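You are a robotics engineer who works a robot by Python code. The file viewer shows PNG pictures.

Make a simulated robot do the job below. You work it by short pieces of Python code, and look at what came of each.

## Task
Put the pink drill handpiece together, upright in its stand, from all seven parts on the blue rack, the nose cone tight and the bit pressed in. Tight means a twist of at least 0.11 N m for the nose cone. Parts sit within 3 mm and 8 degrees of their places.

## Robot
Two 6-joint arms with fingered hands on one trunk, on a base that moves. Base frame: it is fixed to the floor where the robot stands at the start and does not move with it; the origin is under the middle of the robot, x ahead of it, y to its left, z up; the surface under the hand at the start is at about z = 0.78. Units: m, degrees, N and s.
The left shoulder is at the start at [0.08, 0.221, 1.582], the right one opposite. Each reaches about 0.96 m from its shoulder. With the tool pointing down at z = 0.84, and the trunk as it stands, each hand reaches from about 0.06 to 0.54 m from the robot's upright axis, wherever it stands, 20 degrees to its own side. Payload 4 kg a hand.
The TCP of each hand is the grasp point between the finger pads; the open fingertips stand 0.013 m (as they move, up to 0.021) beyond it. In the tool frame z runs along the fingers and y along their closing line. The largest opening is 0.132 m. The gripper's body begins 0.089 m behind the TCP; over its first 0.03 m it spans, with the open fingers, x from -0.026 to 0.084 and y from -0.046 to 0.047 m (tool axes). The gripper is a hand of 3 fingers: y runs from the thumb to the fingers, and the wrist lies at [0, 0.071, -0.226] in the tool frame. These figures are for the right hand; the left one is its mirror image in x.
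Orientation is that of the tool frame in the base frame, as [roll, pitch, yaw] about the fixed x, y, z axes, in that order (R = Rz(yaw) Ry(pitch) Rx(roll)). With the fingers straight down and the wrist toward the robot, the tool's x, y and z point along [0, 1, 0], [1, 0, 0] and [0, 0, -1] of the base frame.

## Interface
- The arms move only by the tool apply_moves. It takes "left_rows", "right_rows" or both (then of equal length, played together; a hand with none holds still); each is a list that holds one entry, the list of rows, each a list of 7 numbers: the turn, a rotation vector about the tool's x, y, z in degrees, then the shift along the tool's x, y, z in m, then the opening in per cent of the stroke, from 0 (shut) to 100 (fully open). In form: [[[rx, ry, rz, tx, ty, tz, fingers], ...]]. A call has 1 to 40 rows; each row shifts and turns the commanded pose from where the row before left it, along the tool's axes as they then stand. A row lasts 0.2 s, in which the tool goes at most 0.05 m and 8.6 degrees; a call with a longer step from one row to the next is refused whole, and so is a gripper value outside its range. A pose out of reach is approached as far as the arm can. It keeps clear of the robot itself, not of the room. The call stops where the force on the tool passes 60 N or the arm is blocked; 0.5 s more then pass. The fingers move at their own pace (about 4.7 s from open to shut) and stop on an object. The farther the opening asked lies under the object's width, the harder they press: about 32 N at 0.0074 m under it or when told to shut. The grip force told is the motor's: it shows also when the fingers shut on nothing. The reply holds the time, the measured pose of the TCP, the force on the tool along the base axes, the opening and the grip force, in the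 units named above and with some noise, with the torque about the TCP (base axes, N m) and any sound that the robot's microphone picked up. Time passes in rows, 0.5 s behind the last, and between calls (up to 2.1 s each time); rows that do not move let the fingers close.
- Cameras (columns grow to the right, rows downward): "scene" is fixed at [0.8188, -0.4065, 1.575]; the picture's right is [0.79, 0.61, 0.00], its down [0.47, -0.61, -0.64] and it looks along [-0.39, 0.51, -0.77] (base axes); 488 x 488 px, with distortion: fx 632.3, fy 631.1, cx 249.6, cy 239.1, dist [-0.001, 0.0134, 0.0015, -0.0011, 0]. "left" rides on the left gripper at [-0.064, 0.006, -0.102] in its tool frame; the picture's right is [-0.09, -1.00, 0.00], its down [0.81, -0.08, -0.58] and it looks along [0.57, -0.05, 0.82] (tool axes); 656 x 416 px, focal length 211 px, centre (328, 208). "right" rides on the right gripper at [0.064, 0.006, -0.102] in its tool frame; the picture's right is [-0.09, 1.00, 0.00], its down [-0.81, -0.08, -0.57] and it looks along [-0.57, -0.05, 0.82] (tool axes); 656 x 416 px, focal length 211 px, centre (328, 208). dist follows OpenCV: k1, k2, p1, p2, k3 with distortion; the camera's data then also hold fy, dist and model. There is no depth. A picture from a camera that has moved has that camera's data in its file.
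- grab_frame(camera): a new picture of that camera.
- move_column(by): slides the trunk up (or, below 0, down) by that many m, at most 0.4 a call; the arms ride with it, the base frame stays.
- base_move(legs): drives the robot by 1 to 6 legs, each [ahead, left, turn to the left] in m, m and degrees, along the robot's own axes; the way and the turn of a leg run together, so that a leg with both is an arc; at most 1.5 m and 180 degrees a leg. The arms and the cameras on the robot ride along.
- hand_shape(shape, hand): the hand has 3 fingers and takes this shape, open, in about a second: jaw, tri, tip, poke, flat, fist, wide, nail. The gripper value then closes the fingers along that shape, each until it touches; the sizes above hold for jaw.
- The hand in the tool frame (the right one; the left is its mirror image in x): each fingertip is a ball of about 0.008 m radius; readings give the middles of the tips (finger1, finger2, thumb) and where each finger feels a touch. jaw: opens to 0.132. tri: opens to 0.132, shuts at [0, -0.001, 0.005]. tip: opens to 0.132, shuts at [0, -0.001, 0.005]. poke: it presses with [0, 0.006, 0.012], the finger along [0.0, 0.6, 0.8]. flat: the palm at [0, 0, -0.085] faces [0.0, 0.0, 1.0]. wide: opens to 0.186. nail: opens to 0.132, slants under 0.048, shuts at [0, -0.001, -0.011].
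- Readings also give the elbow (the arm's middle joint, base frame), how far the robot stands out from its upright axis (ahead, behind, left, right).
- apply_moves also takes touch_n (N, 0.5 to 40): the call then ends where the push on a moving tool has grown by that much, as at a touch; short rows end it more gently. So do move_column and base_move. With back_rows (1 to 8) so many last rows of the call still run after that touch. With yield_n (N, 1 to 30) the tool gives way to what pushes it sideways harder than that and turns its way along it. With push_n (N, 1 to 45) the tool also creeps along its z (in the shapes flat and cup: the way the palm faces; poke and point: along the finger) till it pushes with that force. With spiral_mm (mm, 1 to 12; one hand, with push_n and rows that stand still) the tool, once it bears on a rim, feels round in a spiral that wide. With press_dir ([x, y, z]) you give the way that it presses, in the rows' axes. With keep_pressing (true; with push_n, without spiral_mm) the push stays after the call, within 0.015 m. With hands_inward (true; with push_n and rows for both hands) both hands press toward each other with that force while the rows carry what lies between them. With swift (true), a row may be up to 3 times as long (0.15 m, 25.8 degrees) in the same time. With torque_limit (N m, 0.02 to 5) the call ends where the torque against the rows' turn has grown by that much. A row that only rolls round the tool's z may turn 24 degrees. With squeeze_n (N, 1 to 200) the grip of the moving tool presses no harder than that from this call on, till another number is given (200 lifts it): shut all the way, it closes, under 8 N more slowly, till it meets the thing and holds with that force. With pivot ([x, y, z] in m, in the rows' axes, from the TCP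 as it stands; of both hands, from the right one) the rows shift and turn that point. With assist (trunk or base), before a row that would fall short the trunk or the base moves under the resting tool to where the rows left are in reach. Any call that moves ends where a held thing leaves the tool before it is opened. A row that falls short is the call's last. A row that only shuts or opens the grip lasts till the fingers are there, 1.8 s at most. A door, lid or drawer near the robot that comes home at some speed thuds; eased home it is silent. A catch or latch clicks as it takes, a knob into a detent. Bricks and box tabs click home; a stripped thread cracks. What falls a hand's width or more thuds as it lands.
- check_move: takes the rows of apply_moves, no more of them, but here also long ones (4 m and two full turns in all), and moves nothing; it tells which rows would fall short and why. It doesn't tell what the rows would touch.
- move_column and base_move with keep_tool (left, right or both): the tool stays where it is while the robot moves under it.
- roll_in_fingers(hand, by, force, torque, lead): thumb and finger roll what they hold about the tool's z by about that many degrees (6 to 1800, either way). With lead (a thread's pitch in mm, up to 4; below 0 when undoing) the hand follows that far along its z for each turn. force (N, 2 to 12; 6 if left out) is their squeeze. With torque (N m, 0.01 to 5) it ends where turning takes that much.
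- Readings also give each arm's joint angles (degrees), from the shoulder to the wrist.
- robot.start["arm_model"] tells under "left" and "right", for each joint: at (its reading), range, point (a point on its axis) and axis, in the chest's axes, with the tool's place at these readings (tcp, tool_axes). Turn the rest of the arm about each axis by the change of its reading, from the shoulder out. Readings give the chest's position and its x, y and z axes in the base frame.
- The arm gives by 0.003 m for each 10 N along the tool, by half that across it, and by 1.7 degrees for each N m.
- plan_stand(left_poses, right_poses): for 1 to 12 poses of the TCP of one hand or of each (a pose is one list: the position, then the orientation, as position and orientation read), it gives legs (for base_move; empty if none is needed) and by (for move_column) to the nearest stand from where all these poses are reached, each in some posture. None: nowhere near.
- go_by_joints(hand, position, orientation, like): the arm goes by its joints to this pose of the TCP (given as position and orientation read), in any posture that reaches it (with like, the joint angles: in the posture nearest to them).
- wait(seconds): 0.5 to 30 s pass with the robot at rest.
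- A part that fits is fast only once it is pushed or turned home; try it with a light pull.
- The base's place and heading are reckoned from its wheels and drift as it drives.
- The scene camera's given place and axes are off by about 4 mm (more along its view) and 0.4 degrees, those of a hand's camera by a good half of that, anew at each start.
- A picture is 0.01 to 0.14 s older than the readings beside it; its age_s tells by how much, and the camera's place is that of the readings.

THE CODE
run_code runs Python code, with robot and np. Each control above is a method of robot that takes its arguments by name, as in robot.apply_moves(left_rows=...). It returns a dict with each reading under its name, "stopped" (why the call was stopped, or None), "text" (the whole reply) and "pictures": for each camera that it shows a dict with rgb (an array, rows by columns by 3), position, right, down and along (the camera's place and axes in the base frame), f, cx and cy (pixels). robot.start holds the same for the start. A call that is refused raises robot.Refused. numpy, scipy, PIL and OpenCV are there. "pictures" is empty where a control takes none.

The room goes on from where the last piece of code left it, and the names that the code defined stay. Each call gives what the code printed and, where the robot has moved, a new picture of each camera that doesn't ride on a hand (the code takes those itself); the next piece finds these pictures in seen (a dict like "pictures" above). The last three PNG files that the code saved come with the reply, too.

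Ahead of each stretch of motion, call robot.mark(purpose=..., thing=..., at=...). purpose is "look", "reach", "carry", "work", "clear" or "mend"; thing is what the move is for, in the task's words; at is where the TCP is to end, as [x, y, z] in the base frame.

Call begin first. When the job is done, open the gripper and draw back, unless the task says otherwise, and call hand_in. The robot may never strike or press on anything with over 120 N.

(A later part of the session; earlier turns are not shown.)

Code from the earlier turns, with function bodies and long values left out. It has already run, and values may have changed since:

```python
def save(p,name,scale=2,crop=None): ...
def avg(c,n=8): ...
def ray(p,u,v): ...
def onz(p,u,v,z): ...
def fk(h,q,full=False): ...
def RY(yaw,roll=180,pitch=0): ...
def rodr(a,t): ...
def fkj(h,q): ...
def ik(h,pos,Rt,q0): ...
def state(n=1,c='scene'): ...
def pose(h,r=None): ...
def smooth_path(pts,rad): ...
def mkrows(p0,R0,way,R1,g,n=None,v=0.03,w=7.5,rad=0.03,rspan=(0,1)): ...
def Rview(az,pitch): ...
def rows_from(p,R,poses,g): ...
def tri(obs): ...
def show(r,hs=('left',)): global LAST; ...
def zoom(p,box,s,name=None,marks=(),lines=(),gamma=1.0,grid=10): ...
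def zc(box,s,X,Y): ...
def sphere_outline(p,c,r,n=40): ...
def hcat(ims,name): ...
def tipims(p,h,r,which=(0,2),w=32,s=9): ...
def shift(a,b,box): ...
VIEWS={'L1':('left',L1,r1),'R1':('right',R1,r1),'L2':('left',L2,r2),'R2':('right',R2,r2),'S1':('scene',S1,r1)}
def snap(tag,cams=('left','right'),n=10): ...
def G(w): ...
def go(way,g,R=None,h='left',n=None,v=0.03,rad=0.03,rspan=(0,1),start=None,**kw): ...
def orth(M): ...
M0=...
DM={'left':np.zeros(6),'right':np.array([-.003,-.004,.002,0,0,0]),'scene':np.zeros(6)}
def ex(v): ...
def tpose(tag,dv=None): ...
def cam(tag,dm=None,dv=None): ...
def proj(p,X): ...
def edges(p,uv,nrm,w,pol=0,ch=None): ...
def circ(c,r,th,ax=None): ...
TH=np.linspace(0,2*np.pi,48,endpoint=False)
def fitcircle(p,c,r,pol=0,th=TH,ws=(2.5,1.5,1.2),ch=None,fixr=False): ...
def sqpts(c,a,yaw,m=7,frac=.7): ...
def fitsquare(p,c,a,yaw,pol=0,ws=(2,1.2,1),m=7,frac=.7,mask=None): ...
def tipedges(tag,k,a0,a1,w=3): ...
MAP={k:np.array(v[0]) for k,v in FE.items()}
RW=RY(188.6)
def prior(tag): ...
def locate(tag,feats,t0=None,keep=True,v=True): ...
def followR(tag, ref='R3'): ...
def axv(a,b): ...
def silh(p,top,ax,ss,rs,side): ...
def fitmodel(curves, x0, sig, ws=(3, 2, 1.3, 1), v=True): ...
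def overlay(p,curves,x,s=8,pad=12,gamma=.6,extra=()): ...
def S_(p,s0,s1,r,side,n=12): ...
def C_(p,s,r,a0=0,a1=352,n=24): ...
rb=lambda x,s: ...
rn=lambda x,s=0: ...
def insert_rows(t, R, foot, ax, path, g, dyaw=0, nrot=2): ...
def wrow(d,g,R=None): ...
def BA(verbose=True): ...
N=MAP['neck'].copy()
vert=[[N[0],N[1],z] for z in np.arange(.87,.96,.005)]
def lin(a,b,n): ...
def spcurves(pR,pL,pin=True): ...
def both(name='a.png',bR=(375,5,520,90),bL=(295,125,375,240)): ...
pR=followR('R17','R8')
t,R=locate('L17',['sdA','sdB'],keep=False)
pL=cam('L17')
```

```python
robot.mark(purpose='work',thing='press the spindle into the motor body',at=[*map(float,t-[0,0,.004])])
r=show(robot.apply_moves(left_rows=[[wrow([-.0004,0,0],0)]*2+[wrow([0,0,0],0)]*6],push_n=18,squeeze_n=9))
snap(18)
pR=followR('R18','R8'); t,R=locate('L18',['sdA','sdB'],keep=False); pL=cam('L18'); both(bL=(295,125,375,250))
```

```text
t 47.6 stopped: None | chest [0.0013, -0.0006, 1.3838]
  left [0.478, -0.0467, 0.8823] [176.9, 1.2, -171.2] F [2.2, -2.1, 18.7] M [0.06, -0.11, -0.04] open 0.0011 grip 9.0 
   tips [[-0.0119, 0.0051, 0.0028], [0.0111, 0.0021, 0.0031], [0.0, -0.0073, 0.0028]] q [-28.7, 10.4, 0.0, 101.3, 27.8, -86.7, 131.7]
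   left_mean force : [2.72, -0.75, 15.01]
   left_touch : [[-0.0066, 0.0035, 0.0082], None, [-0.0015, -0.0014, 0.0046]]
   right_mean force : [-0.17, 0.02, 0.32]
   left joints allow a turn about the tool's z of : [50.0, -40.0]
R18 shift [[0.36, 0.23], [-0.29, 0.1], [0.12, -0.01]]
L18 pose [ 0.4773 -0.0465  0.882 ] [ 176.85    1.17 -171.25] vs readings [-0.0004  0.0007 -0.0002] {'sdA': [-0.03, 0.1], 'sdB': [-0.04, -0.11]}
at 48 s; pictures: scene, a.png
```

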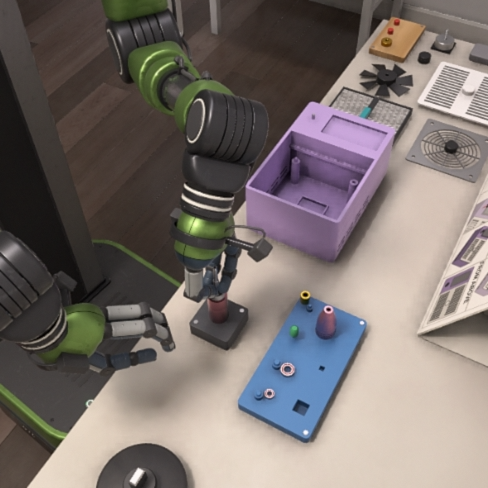

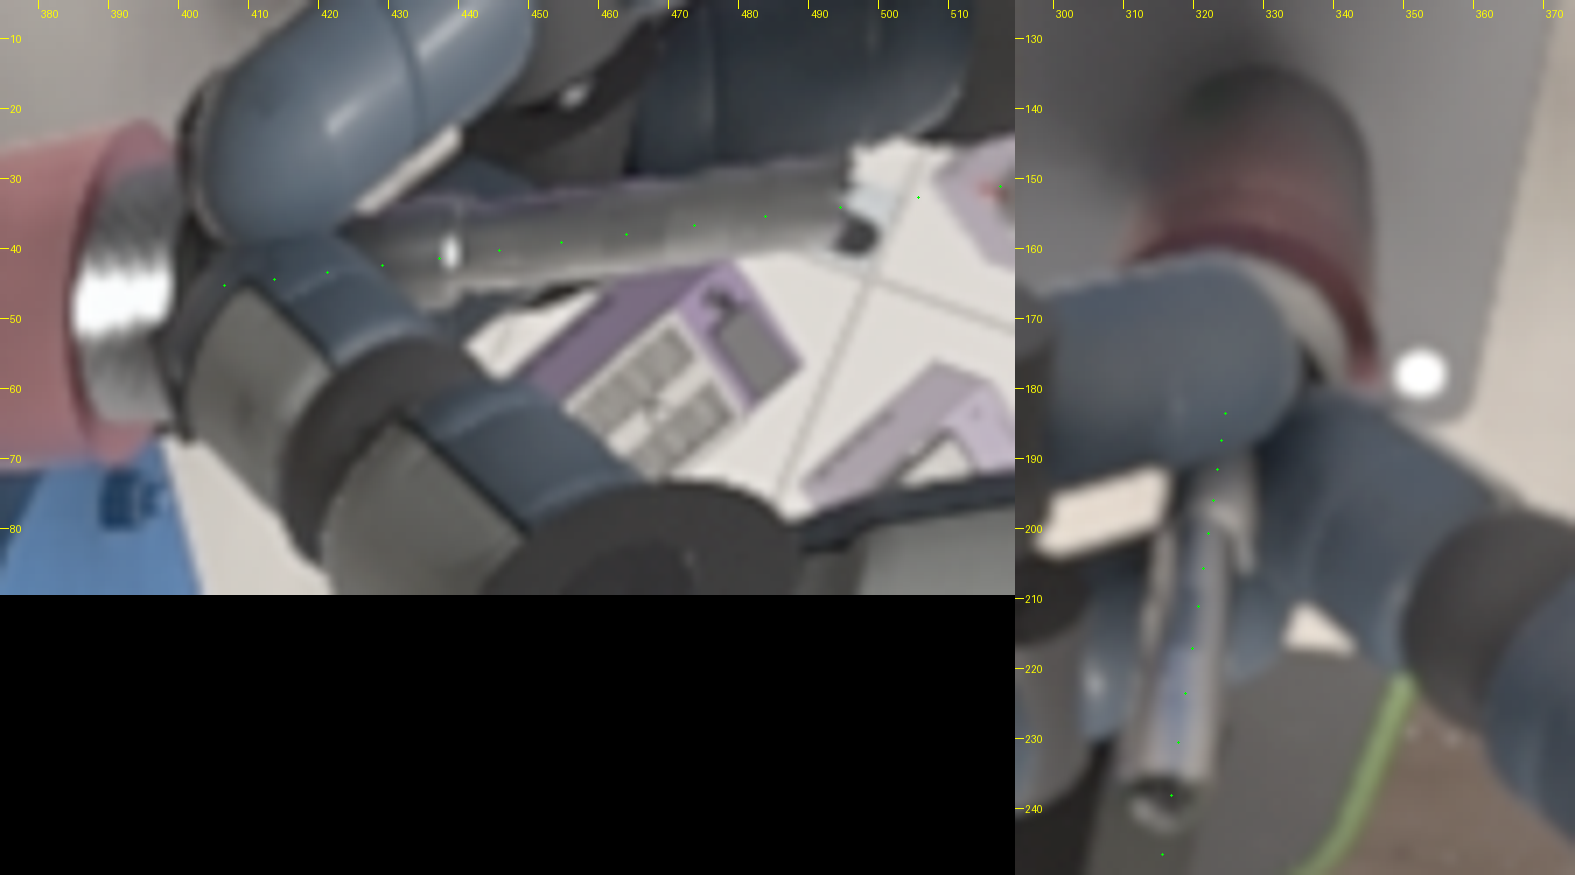

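```python
robot.mark(purpose='clear',thing='spindle',at=[0.52,-0.025,0.948])
tu=np.array([0.4755,-0.046,0.8825])
rows=[wrow([0,0,.0025],G(.026))]*2+[wrow([0,0,0],G(.026))]+mkrows(tu,R,[[0.476,-0.045,.95],[0.52,-0.025,0.95]],RW,G(.03),n=7,rad=.012,rspan=(.3,1))
show(robot.apply_moves(left_rows=[rows]))
robot.mark(purpose='reach',thing='large bearing',at=[0.605,-0.0525,0.80])
show(robot.hand_shape(shape='nail',hand='left'))
snap(19)
pR=followR('R19','R8'); t,R=locate('L19',['sdA','b1','b2','collet']); pL=cam('L19')
both(bL=(305,130,385,235)); zoom(pL,(360,20,460,95),12,'b.png',gamma=.8)
```

```text
t 50.2 stopped: None | chest [0.0021, -0.0008, 1.3837]
  left [0.5223, -0.0249, 0.948] [179.7, -0.7, -171.3] F [0.1, -0.6, 0.0] M [-0.02, 0.03, 0.0] open 0.0297 grip 0.1 
   tips [[-0.0121, 0.0234, 0.0053], [0.0118, 0.0227, 0.0048], [-0.0003, -0.0243, 0.0038]] q [-22.1, 17.6, 0.0, 102.2, 33.9, -95.9, 131.9]
   left joints allow a turn about the tool's z of : [30.0, -40.0]
t 51.1 stopped: None | chest [0.0022, -0.0008, 1.3837]
  left [0.5225, -0.0249, 0.9478] [179.8, -0.6, -171.3] F [0.0, 0.8, -0.5] M [0.01, -0.01, 0.02] open 0.1319 grip 0.1 
   tips [[-0.0117, 0.0733, 0.0059], [0.0129, 0.0735, 0.0059], [0.0002, -0.0736, 0.0045]] q [-22.1, 17.6, 0.0, 102.2, 33.9, -95.8, 131.9]
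R19 shift [[-0.03, -0.02], [-0.47, -0.11], [-0.0, -0.14]]
L19 pose [ 0.5215 -0.0246  0.9473] [ 179.8    -0.7  -171.28] vs readings [-0.0007  0.0007 -0.0009] {'sdA': [0.01, -0.11], 'b1': [-0.1, 0.02], 'b2': [-0.06, 0.04], 'collet': [0.07, 0.01]}
at 51 s; pictures: scene, a.png, b.png
```

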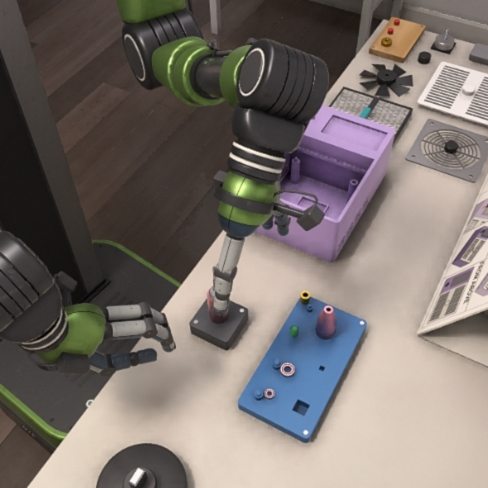

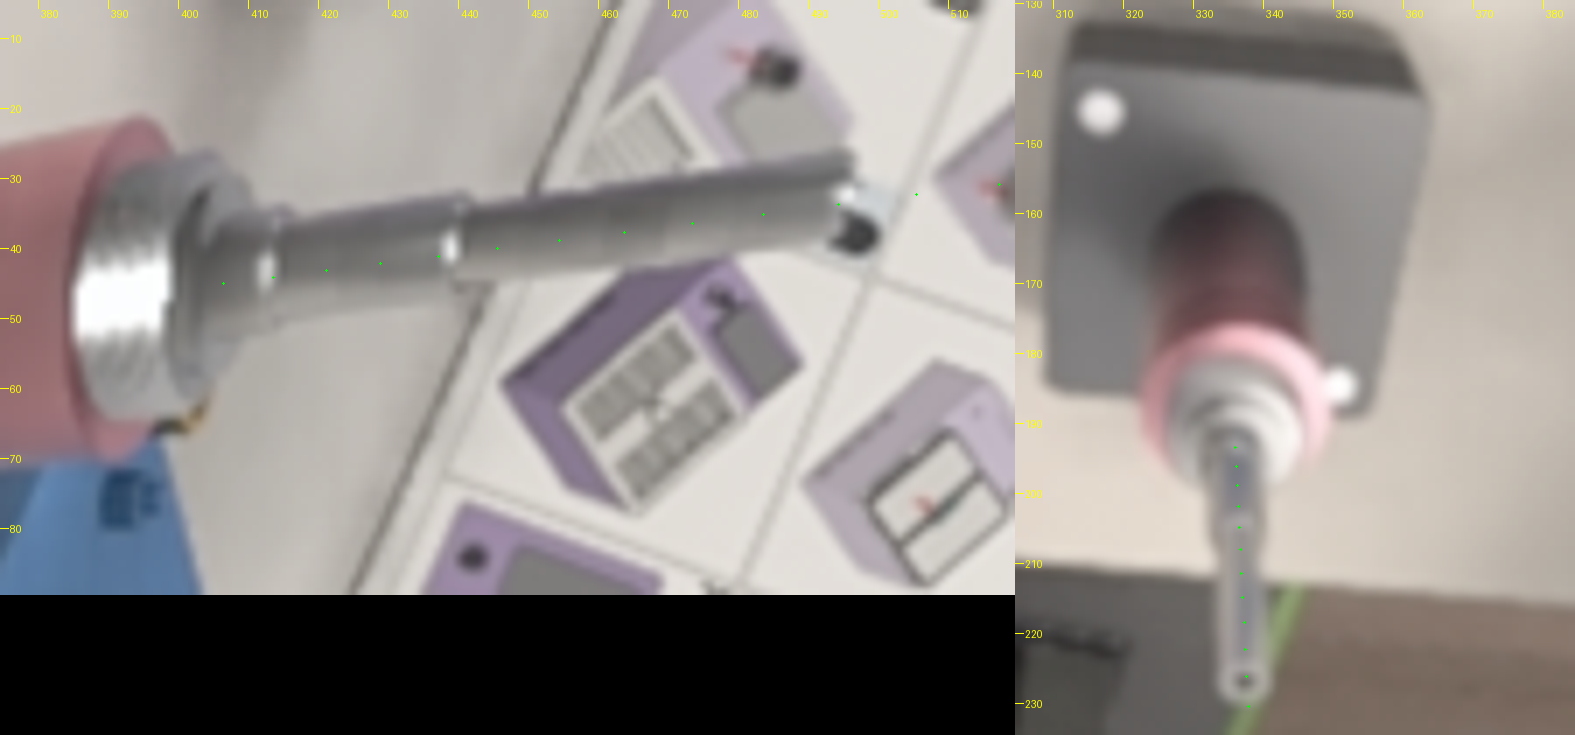

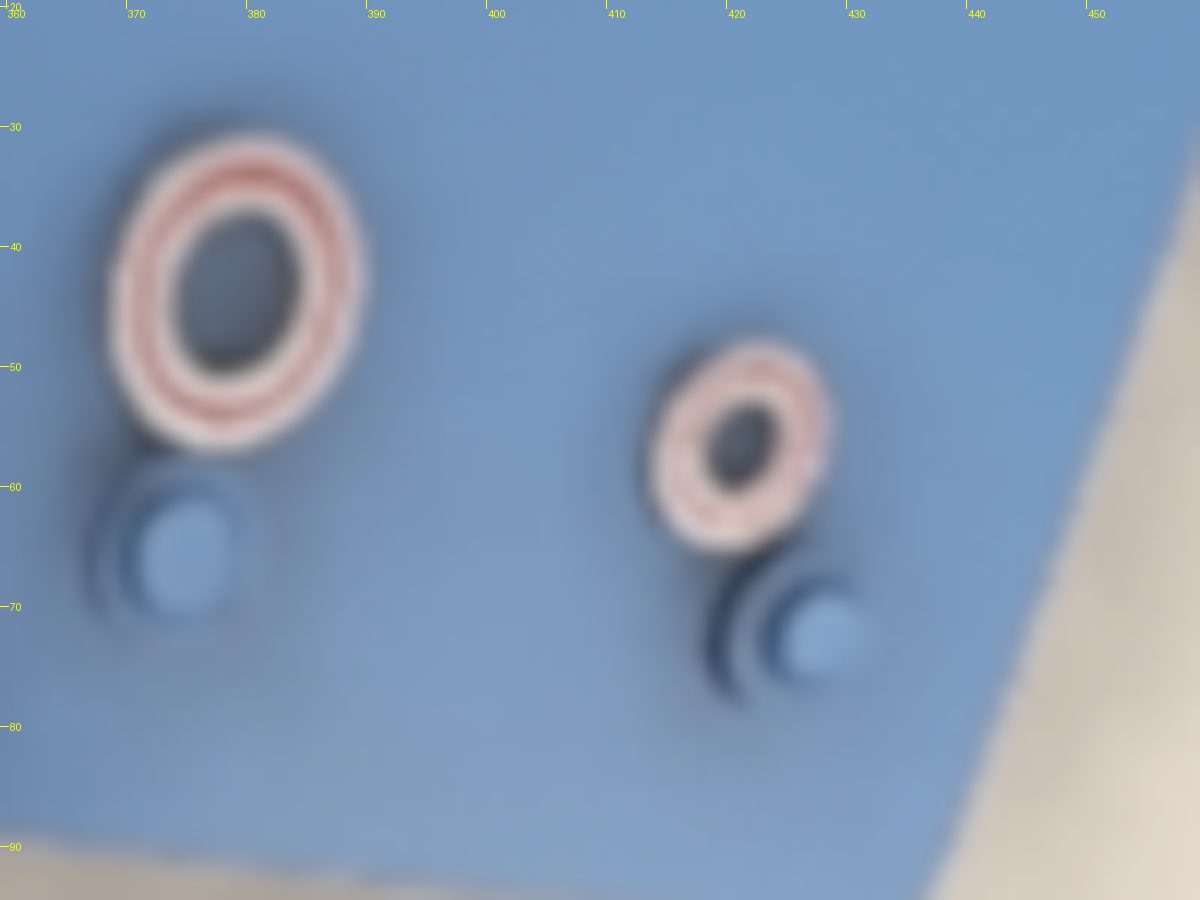

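```python
print('spindle top',tri([(pL,337.3,226.8),(pR,494.7,33.3)]))
for s0,s1 in [(.003,.025),(.031,.041),(.0445,.0475)]:
    cv=[S_(pR,s0,s1,lambda x,s:x[5],-1),S_(pR,s0,s1,lambda x,s:x[5],1)]
    xx=fitmodel(cv,[N[0],N[1],.92,0,0,{.003:.003,.031:.004,.0445:.0048}[s0]],[.0005,.0005,1e-5,.002,.002,.001],ws=(1.5,1),v=False); print(s0,s1,'dia',2*xx[5])
for tag in ('L8','L19','L1'):
    p=cam(tag)
    for k,ri,ro in [('b1',.005,.01),('b2',.0032,.007),('collet',.0037,.0065)]:
        print(tag,k,'ID',round(fitcircle(p,MAP[k],ri,1,ws=(1.2,1))[1]*2000,2),'OD',round(fitcircle(p,MAP[k],ro,-1,ws=(1.2,1))[1]*2000,2))
for nm,obs in dict(p1=[('L19',374.8,66),('L8',390.8,55.3),('L9',347.6,213.8),('S1',276.3,361.2)],p2=[('L19',428.2,72.6),('L8',454.8,63.3),('L3',333,202.8),('S1',258,392.6)],p3=[('L8',256.5,39),('L3',177.2,188.5),('S1',309.3,305.8)]).items():
    X,e=tri([(cam(t_),u,v) for t_,u,v in obs]); MAP[nm]=X; k=dict(p1='b1',p2='b2',p3='collet')[nm]; d=X-MAP[k]
    print(nm,X,e,'dist',np.linalg.norm(d[:2]),'az',np.degrees(np.arctan2(d[1],d[0]))%360,'pin',fitcircle(cam('L8'),X,dict(p1=.0036,p2=.0028,p3=.002)[nm],-1,ws=(1.2,1))[1]*2)
X,e=tri([(cam('L8'),326.3,45.2),(cam('L10'),332,263.7),(cam('L1'),329.3,127.3)]); MAP['bit']=X; print('bit',X,e)
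p=cam('L8'); zoom(p,(225,25,275,80),14,'a.png',lines=[proj(p,circ(MAP['collet'],r_,TH)) for r_ in (.004,.0065)]+[proj(p,circ(MAP['p3']-[0,0,.005],.0045,TH))])
zoom(p,(372,5,468,80),11,'b.png',lines=[proj(p,circ(MAP[k]-[0,0,.005],.006,TH)) for k in('p1','p2')]+[proj(p,circ(MAP['b2'],.003,TH)),proj(p,circ(MAP['b1'],.005,TH))])
```

```text
spindle top (array([ 0.4787, -0.0438,  0.9202]), array([0.0002, 0.0002]))
0.003 0.025 dia 0.005861296105079156
0.031 0.041 dia 0.007816009844056554
0.0445 0.0475 dia 0.00996784328781218
L8 b1 ID 10.43 OD 18.85
L8 b2 ID 6.14 OD 13.05
L8 collet ID 8.12 OD 13.72
L19 b1 ID 10.0 OD 19.19
L19 b2 ID 5.66 OD 13.39
L19 collet ID 7.89 OD 13.74
L1 b1 ID 9.04 OD 20.01
L1 b2 ID 4.52 OD 13.97
L1 collet ID 7.02 OD 14.03
p1 [ 0.5885 -0.054   0.8069] [0.0001 0.0001 0.     0.0002] dist 0.016841275552400396 az 185.34514439263882 pin 0.007235786647759633
p2 [ 0.5961 -0.1058  0.8064] [0.0004 0.     0.0005 0.0002] dist 0.014425558549211364 az 225.6923688558551 pin 0.005488536735901134
p3 [0.5736 0.0488 0.8063] [0.0001 0.0007 0.0008] dist 0.01643966683430123 az 329.05804439863573 pin 0.0035278886076236336
bit [ 0.5819 -0.0038  0.8206] [0.     0.     0.0001]
at 51 s; pictures: a.png, b.png
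```

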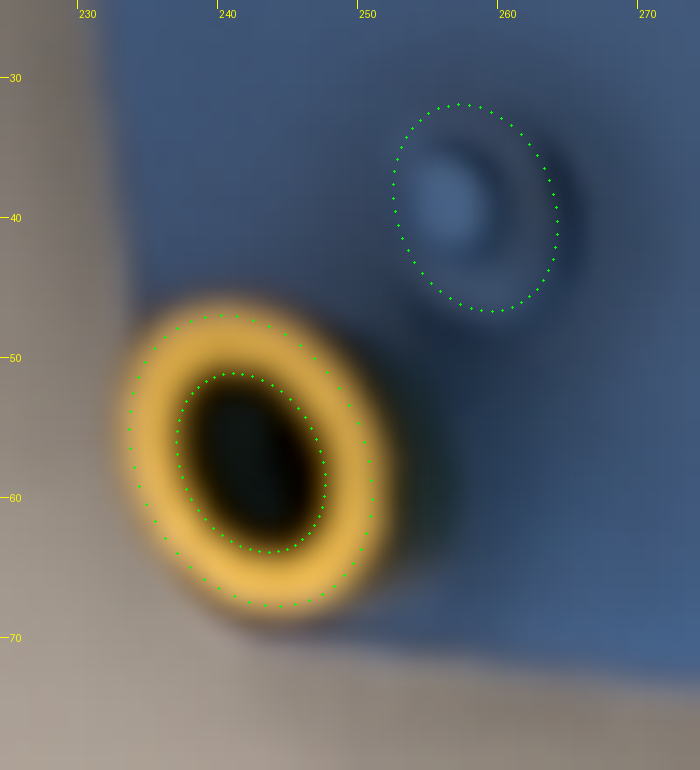

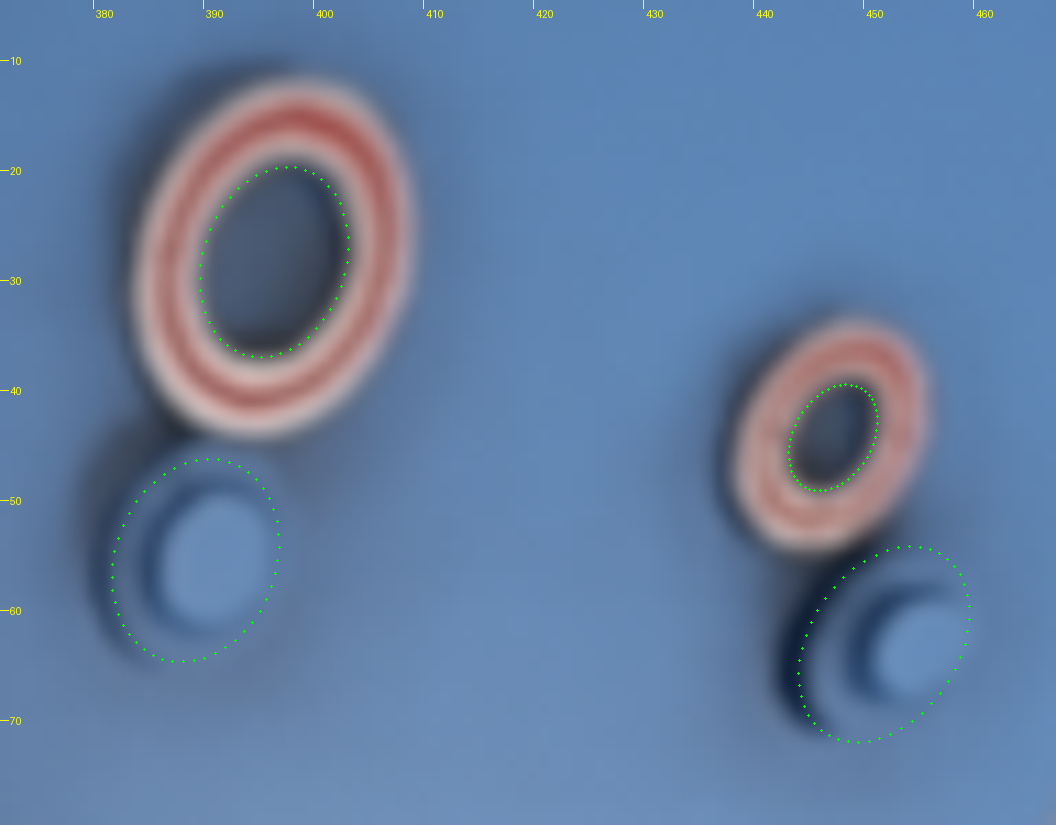

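```python
RB=RY(161); tg=MAP['b1']-RB@[0,.0015,0]; tg[2]=0.845
robot.mark(purpose='reach',thing='large bearing',at=[*map(float,tg[:2]),0.80])
go([[tg[0],tg[1],.90],tg],G(.027),R=RB,start=(t,R),n=20,rspan=(0,.8))
snap(20)
t,R=locate('L20',['dotB','b1']); pL=cam('L20'); pR=followR('R20','R8')
save(pL,'a.png',2); save(pR,'b.png',2)
```

```text
t 55.4 stopped: None | chest [0.0038, -0.0014, 1.3821]
  left [0.6044, -0.0522, 0.8444] [179.8, 0.2, 160.9] F [0.6, 0.0, 0.5] M [0.0, -0.01, 0.02] open 0.0274 grip 0.0 
   tips [[-0.0117, 0.021, -0.0111], [0.0122, 0.0219, -0.0108], [0.0001, -0.0228, -0.0122]] q [-20.8, 33.6, 0.0, 59.5, 39.8, -91.0, 93.1]
   left joints allow a turn about the tool's z of : [60.0, -70.0]
L20 pose [ 0.6049 -0.0529  0.8449] [179.81   0.14 160.93] vs readings [ 0.0003 -0.0002  0.0005] {'dotB': [-0.04, -0.08], 'b1': [0.07, 0.12]}
R20 shift [[0.1, -0.3], [-0.46, -0.26], [0.05, 0.0]]
at 55 s; pictures: scene, a.png, b.png
```

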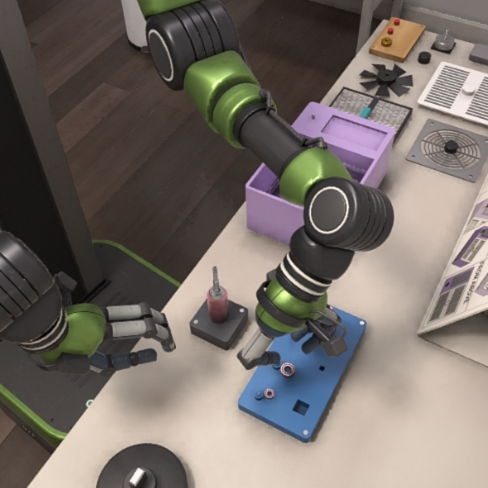

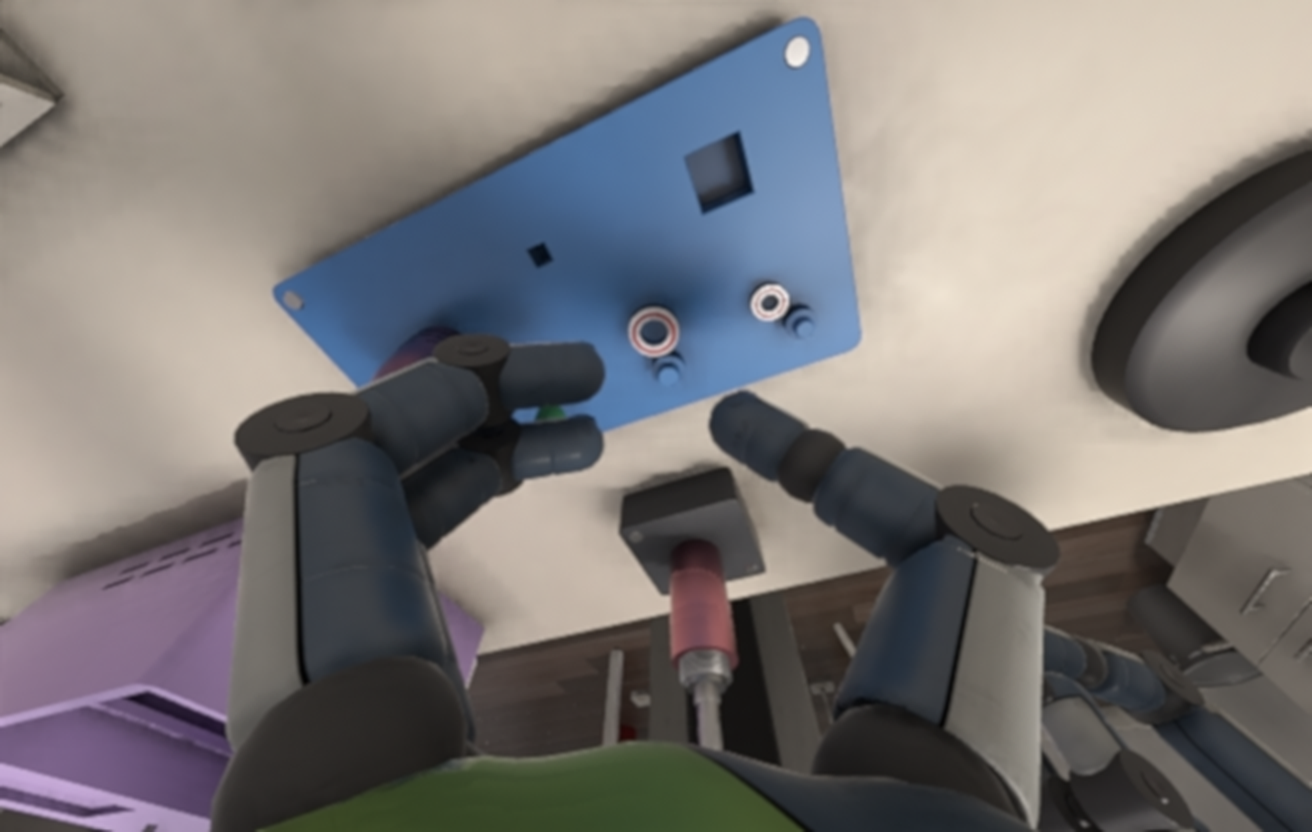

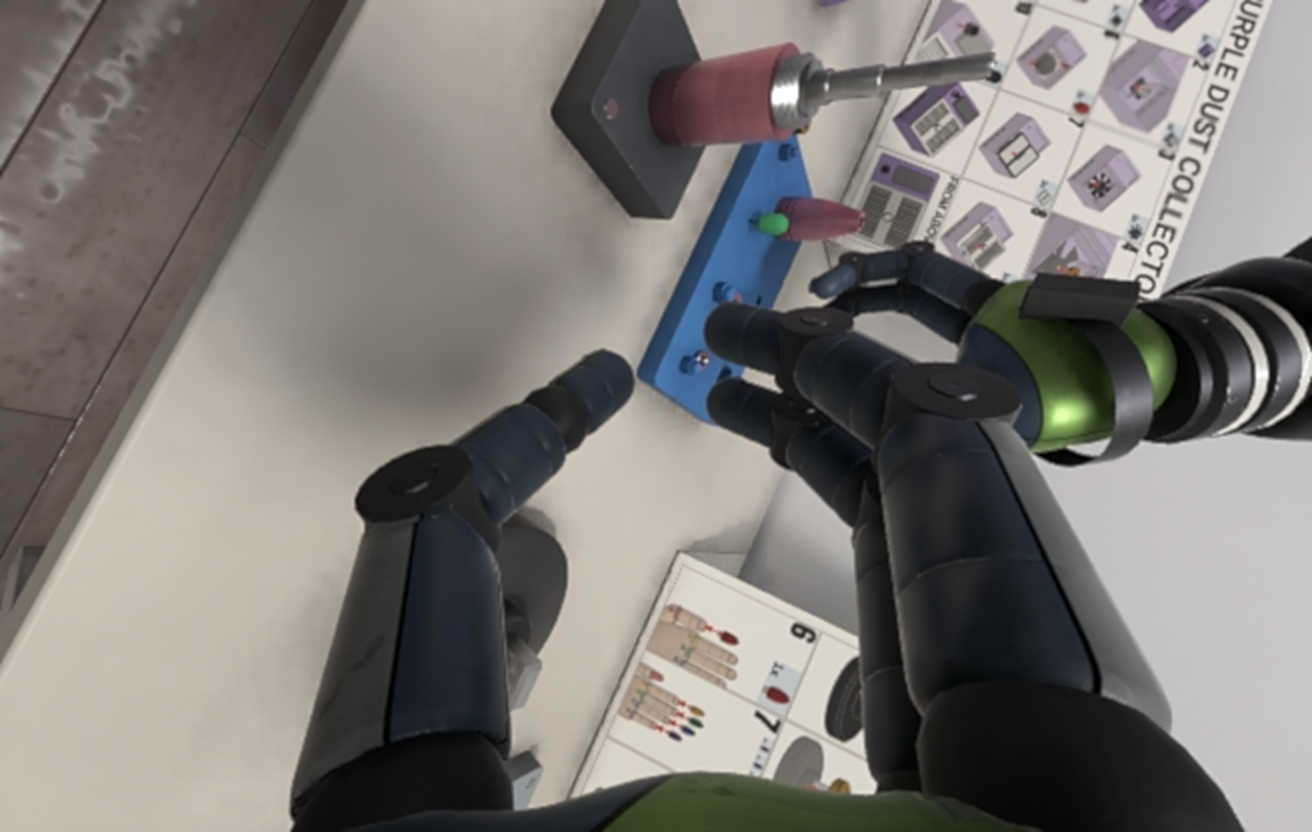

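```python
def toolray(u,v):
    c=M0['left'][0]+DM['left'][:3]; Rc=ex(DM['left'][3:])@M0['left'][1]; return c,Rc@[(u-327.5)/210.8,(v-207.5)/210.8,1]
def onx(u,v,x):
    c,d=toolray(u,v); return c+d*(x-c[0])/d[0]
for nm,uv,x_ in [('DIP',(237,173.5),-.0215),('PIP',(150.5,209),-.0225),('PIPout',(117,217),-.0225),('tPIP',(498.5,259.5),-.0105),('tout',(529,271),-.0105)]: print(nm,onx(*uv,x_))
for nm,uv,x_ in [('tip DIP',(261,167.5),-.0215),('tip PIP',(202.5,202),-.0225),('tip tPIP',(451.5,242),-.0105)]: print(nm,onx(*uv,x_))
# cone profile from the right camera
p=cam('R8'); top=MAP['cone']; prof=[]
for s,r0 in [(.002,.0062),(.008,.008),(.014,.0095),(.02,.011),(.026,.012),(.032,.013),(.038,.0133),(.044,.0134)]:
    cv=[S_(p,s-.001,s+.001,lambda x,s:x[5],sd,4) for sd in (-1,1)]
    xx=fitmodel(cv,[*top,0,0,r0],[.001,.001,1e-5,1e-4,1e-4,.003],ws=(1.5,1),v=False); prof.append((s,round(xx[5],4)))
print(prof); PROF=np.array([(0,.0058)]+prof+[(.056,.0134)])
ZR=0.7962
def cylpts(c,r,z0,z1): return np.vstack([circ([c[0],c[1],z],r,TH) for z in np.arange(z0,z1+1e-6,.001)])
OBST={'cone':np.vstack([circ(MAP['cone']-[0,0,s],np.interp(s,*PROF.T),TH) for s in np.arange(0,.056,.002)]),'bit':cylpts(MAP['bit'],.0055,.803,.821),
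'p1':np.vstack([cylpts(MAP['p1'],.006,ZR,ZR+.005),cylpts(MAP['p1'],.0037,ZR,.807)]),'p2':np.vstack([cylpts(MAP['p2'],.0057,ZR,ZR+.005),cylpts(MAP['p2'],.0028,ZR,.807)]),
'p3':np.vstack([cylpts(MAP['p3'],.0046,ZR,ZR+.005),cylpts(MAP['p3'],.002,ZR,.807)]),'b2':cylpts(MAP['b2'],.0064,ZR,.8012),'collet':cylpts(MAP['collet'],.0066,ZR,.812)}
def segd(Pn,a,b):
    a=np.array(a);b=np.array(b); s=np.clip((Pn-a)@(b-a)/((b-a)@(b-a)),0,1); return np.linalg.norm(Pn-a-np.outer(s,b-a),axis=1).min()
def clear(t,R,caps,skip=()):
    return {k:round(1000*min(segd((Pn-t)@R,a,b)-r for a,b,r in caps),1) for k,Pn in OBST.items() if k not in skip}
def handcaps(tipf,dip,pip,tipt,tpip):
    c=[]
    for x_ in(-.012,.012): c+=[((x_,*tipf),(x_,*dip),.0082),((x_,*dip),(x_,*pip),.0105),((x_-.004,*pip),(x_+.004,*pip),.0115),((x_,*pip),(x_,.035,-.09),.011)]
    m=(np.array(tipt)*.55+np.array(tpip)*.45)+[0,.004]
    return c+[((0,*tipt),(0,*m),.0082),((0,*m),(0,*tpip),.0105),((0,*tpip),(0,-.035,-.09),.012)]
NDIP=onx(237,173.5,-.0215)[1:]; NPIP=onx(150.5,209,-.0225)[1:]; NT=onx(498.5,259.5,-.0105)[1:]
caps=handcaps((.0215,-.011),NDIP,NPIP,(-.0228,-.012),NT)+handcaps((.012,-.011),NDIP-[.009,0],NPIP-[.006,0],(-.0145,-.012),NT+[.006,0])
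for yaw in (161,155,152,149,146):
    Rr=RY(yaw); tt=MAP['b1']-Rr@[.0012,.0015,0]; tt[2]=ZR-.003; print(yaw,clear(tt,Rr,caps,('p3','collet')))
```

```text
DIP [-0.0215  0.0404 -0.0212]
PIP [-0.0225  0.056  -0.0507]
PIPout [-0.0225  0.0621 -0.0554]
tPIP [-0.0105 -0.0628 -0.0504]
tout [-0.0105 -0.0709 -0.055 ]
tip DIP [-0.0215  0.0323 -0.0134]
tip PIP [-0.0225  0.0432 -0.045 ]
tip tPIP [-0.0105 -0.0487 -0.0427]
[(0.002, np.float64(0.0066)), (0.008, np.float64(0.0081)), (0.014, np.float64(0.0098)), (0.02, np.float64(0.0118)), (0.026, np.float64(0.0126)), (0.032, np.float64(0.0134)), (0.038, np.float64(0.0134)), (0.044, np.float64(0.0137))]
161 {'cone': np.float64(7.4), 'bit': np.float64(11.1), 'p1': np.float64(4.2), 'p2': np.float64(5.7), 'b2': np.float64(5.3)}
155 {'cone': np.float64(8.1), 'bit': np.float64(14.9), 'p1': np.float64(3.9), 'p2': np.float64(7.8), 'b2': np.float64(7.5)}
152 {'cone': np.float64(9.1), 'bit': np.float64(16.6), 'p1': np.float64(3.2), 'p2': np.float64(9.2), 'b2': np.float64(8.7)}
149 {'cone': np.float64(10.4), 'bit': np.float64(18.2), 'p1': np.float64(2.5), 'p2': np.float64(10.7), 'b2': np.float64(10.0)}
146 {'cone': np.float64(12.0), 'bit': np.float64(19.8), 'p1': np.float64(1.8), 'p2': np.float64(12.4), 'b2': np.float64(11.3)}
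at 55 s; pictures: none, as the robot has not moved
```

```python
RB=RY(159); tg=MAP['b1']-RB@[0.0004,.0015,0]; tg[2]=0.7985
go([tg],G(.027),R=RB,start=(t,R),n=6)
snap(21,('left',))
t,R=locate('L21',['dotB','b1'],t0=tg); pL=cam('L21'); print('b1 in hand',R.T@(MAP['b1']-t))
zoom(pL,(240,150,420,270),7,'a.png',gamma=.7)
```

```text
t 57.0 stopped: None | chest [0.0039, -0.0014, 1.3821]
  left [0.6041, -0.0527, 0.7992] [179.9, 0.0, 158.9] F [0.2, -1.1, -0.3] M [-0.02, 0.03, 0.04] open 0.0274 grip 0.1 
   tips [[-0.0117, 0.021, -0.0111], [0.0122, 0.0219, -0.0108], [0.0001, -0.0228, -0.0122]] q [-20.8, 35.8, 0.0, 48.0, 40.1, -85.4, 85.6]
   left joints allow a turn about the tool's z of : [30.0, -70.0]
L21 pose [ 0.6049 -0.0533  0.7995] [179.93  -0.04 158.91] vs readings [ 0.0005 -0.0004  0.0004] {'dotB': [-0.06, -0.06], 'b1': [0.12, 0.08]}
b1 in hand [-0.      0.0009 -0.0028]
at 57 s; pictures: scene, a.png
```

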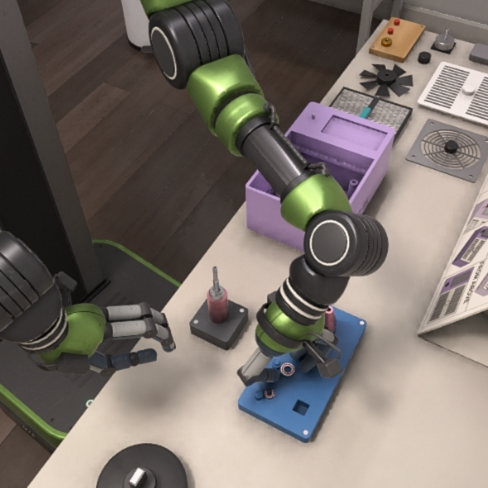

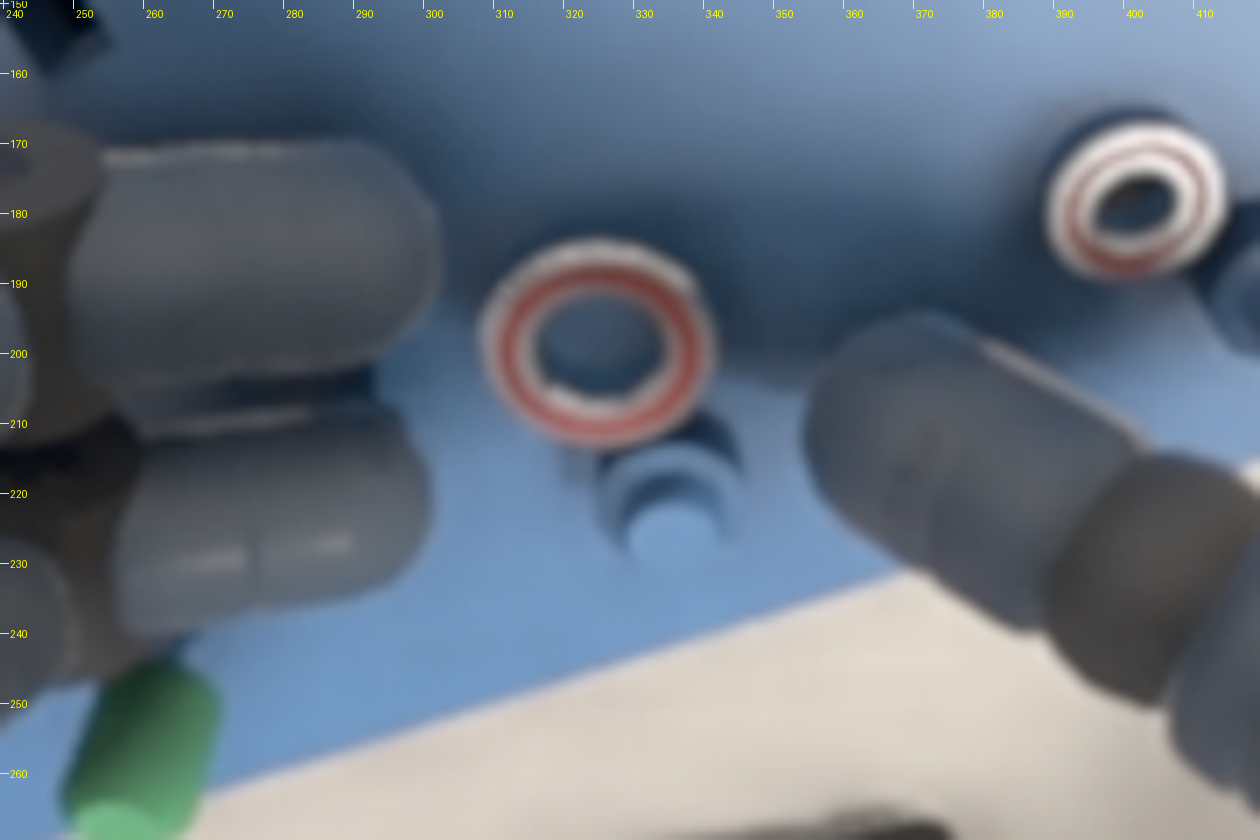

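```python
Z=lambda g:[0,0,0,0,0,0,g]
r=show(robot.apply_moves(left_rows=[[Z(G(.027))]*4],push_n=3))
if r['left_force'][2]>1.2 and r['left_position'][2]<0.7975:
    show(robot.apply_moves(left_rows=[[Z(0)]*3],push_n=3,squeeze_n=5))
snap(22,('left',))
t,R=locate('L22',['dotB'],keep=False); pL=cam('L22')
zoom(pL,(270,160,390,255),9,'a.png',gamma=.7)
```

```text
t 58.1 stopped: None | chest [0.0034, -0.0014, 1.3821]
  left [0.6053, -0.0543, 0.795] [-180.0, 0.0, 158.8] F [-0.5, -1.3, 2.1] M [-0.03, 0.04, 0.0] open 0.0275 grip 0.0 
   tips [[-0.0117, 0.021, -0.0111], [0.0122, 0.0219, -0.0108], [0.0001, -0.0228, -0.0122]] q [-20.8, 36.2, 0.0, 46.6, 40.2, -84.6, 84.9]
   left_mean force : [0.09, 0.05, 0.5]
   left_touch : [None, None, [0.0002, -0.0223, -0.0006]]
   right_mean force : [0.16, 0.04, -0.11]
   left joints allow a turn about the tool's z of : [30.0, -70.0]
t 59.8 stopped: None | chest [0.0035, -0.0013, 1.3821]
  left [0.605, -0.0531, 0.7925] [180.0, 0.0, 158.8] F [1.1, 0.5, 2.7] M [0.01, 0.02, 0.02] open 0.0098 grip 4.5 
   tips [[-0.0114, 0.0132, -0.0105], [0.0114, 0.013, -0.0105], [0.0001, -0.0129, -0.013]] q [-20.8, 36.2, 0.0, 46.4, 40.2, -84.5, 84.9]
   left_mean force : [-0.26, 0.1, 2.66]
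   left_touch : [[-0.0067, 0.0076, -0.0051], [0.0071, 0.0068, -0.0044], [-0.0006, -0.007, -0.0074]]
   right_mean force : [-0.5, -0.18, -0.04]
   left joints allow a turn about the tool's z of : [30.0, -70.0]
L22 pose [ 0.605  -0.054   0.7931] [179.98   0.03 158.84] vs readings [ 0.0006 -0.0005  0.0002] {'dotB': [0.01, -0.02]}
at 60 s; pictures: scene, a.png
```

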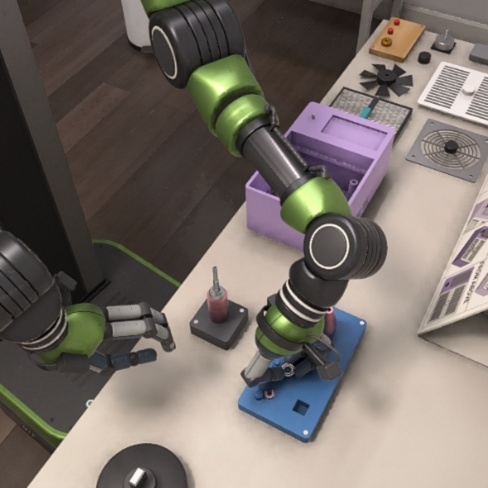

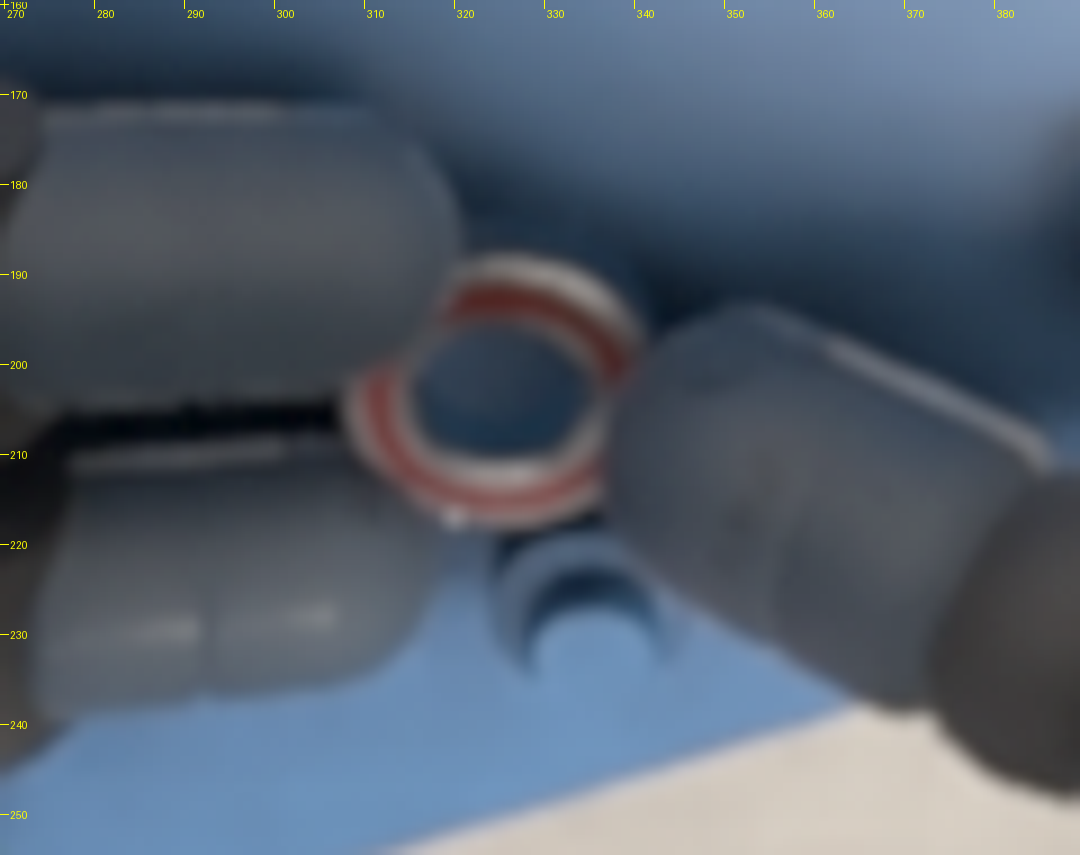

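```python
SP=np.array([0.4788,-0.0439,0.9202])
robot.mark(purpose='carry',thing='large bearing onto the spindle',at=[0.479,-0.045,0.872])
show(robot.apply_moves(left_rows=[[wrow([0,0,.004],0),wrow([0,0,.007],0),wrow([0,0,.007],0)]]))
snap(23,('left',))
t,R=locate('L23',['dotB'],keep=False); pL=cam('L23')
zoom(pL,(270,160,390,255),9,'a.png',gamma=.7)
```

```text
t 60.8 stopped: stopped in row 3 (left hand): the held thing left the tool; the commanded pose is now the measured one | chest [0.0037, -0.0013, 1.382]
  left [0.6041, -0.0524, 0.8101] [179.9, 0.0, 158.8] F [-0.3, 1.5, -0.6] M [0.01, -0.02, 0.03] open 0.0023 grip 0.1 
   tips [[-0.0123, 0.0093, -0.0108], [0.011, 0.0079, -0.0113], [0.0005, -0.0099, -0.012]] q [-20.8, 35.2, 0.0, 51.0, 40.0, -87.2, 87.2]
   left joints allow a turn about the tool's z of : [40.0, -70.0]
   stopped in row 3 (left hand) : the held thing left the tool; the commanded pose is now the measured one
L23 pose [ 0.6044 -0.0534  0.8104] [179.95   0.02 158.85] vs readings [ 0.0002 -0.      0.    ] {'dotB': [-0.0, -0.01]}
at 61 s; pictures: scene, a.png
```

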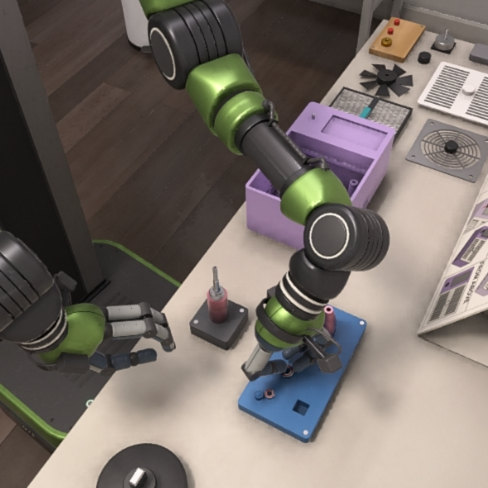

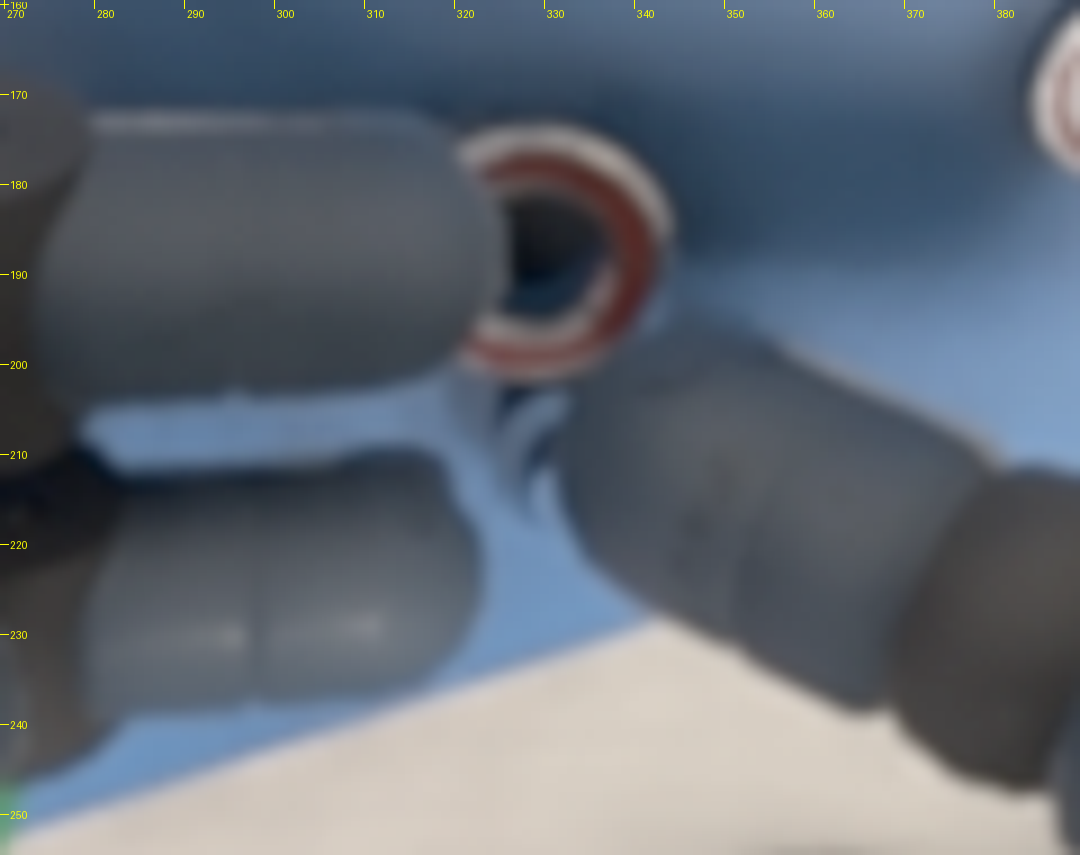

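```python
def tipov(tagR,tagL,box,s=14,gamma=.6,extra=()):
    p=cam(tagR); t_,R_=tpose(tagL); ft=VIEWS[tagL][2]['left_fingertips']
    ol=[np.array(sphere_outline(p,t_+R_@np.array(f),.008))+.5 for f in ft]
    return zoom(p,box,s,lines=ol+[proj(p,np.array(e)@R_.T+t_) for e in extra],marks=[proj(p,t_+R_@np.array(f)) for f in ft],gamma=gamma,grid=5)
hcat([tipov('R5','L5',(370,45,420,100),11),tipov('R12','L12',(438,0,492,72),11),tipov('R8','L8',(408,130,448,175),11)],'a.png')
hcat([zoom(cam('L5'),(470,205,570,270),10,gamma=.6),zoom(cam('R20'),(398,112,450,160),12,gamma=.6)],'b.png')
hcat([zoom(cam('L22'),(130,150,330,260),4,gamma=.5),zoom(cam('L22'),(330,180,530,300),4,gamma=.5)],'c.png')
```

```text
at 61 s; pictures: a.png, b.png, c.png
```

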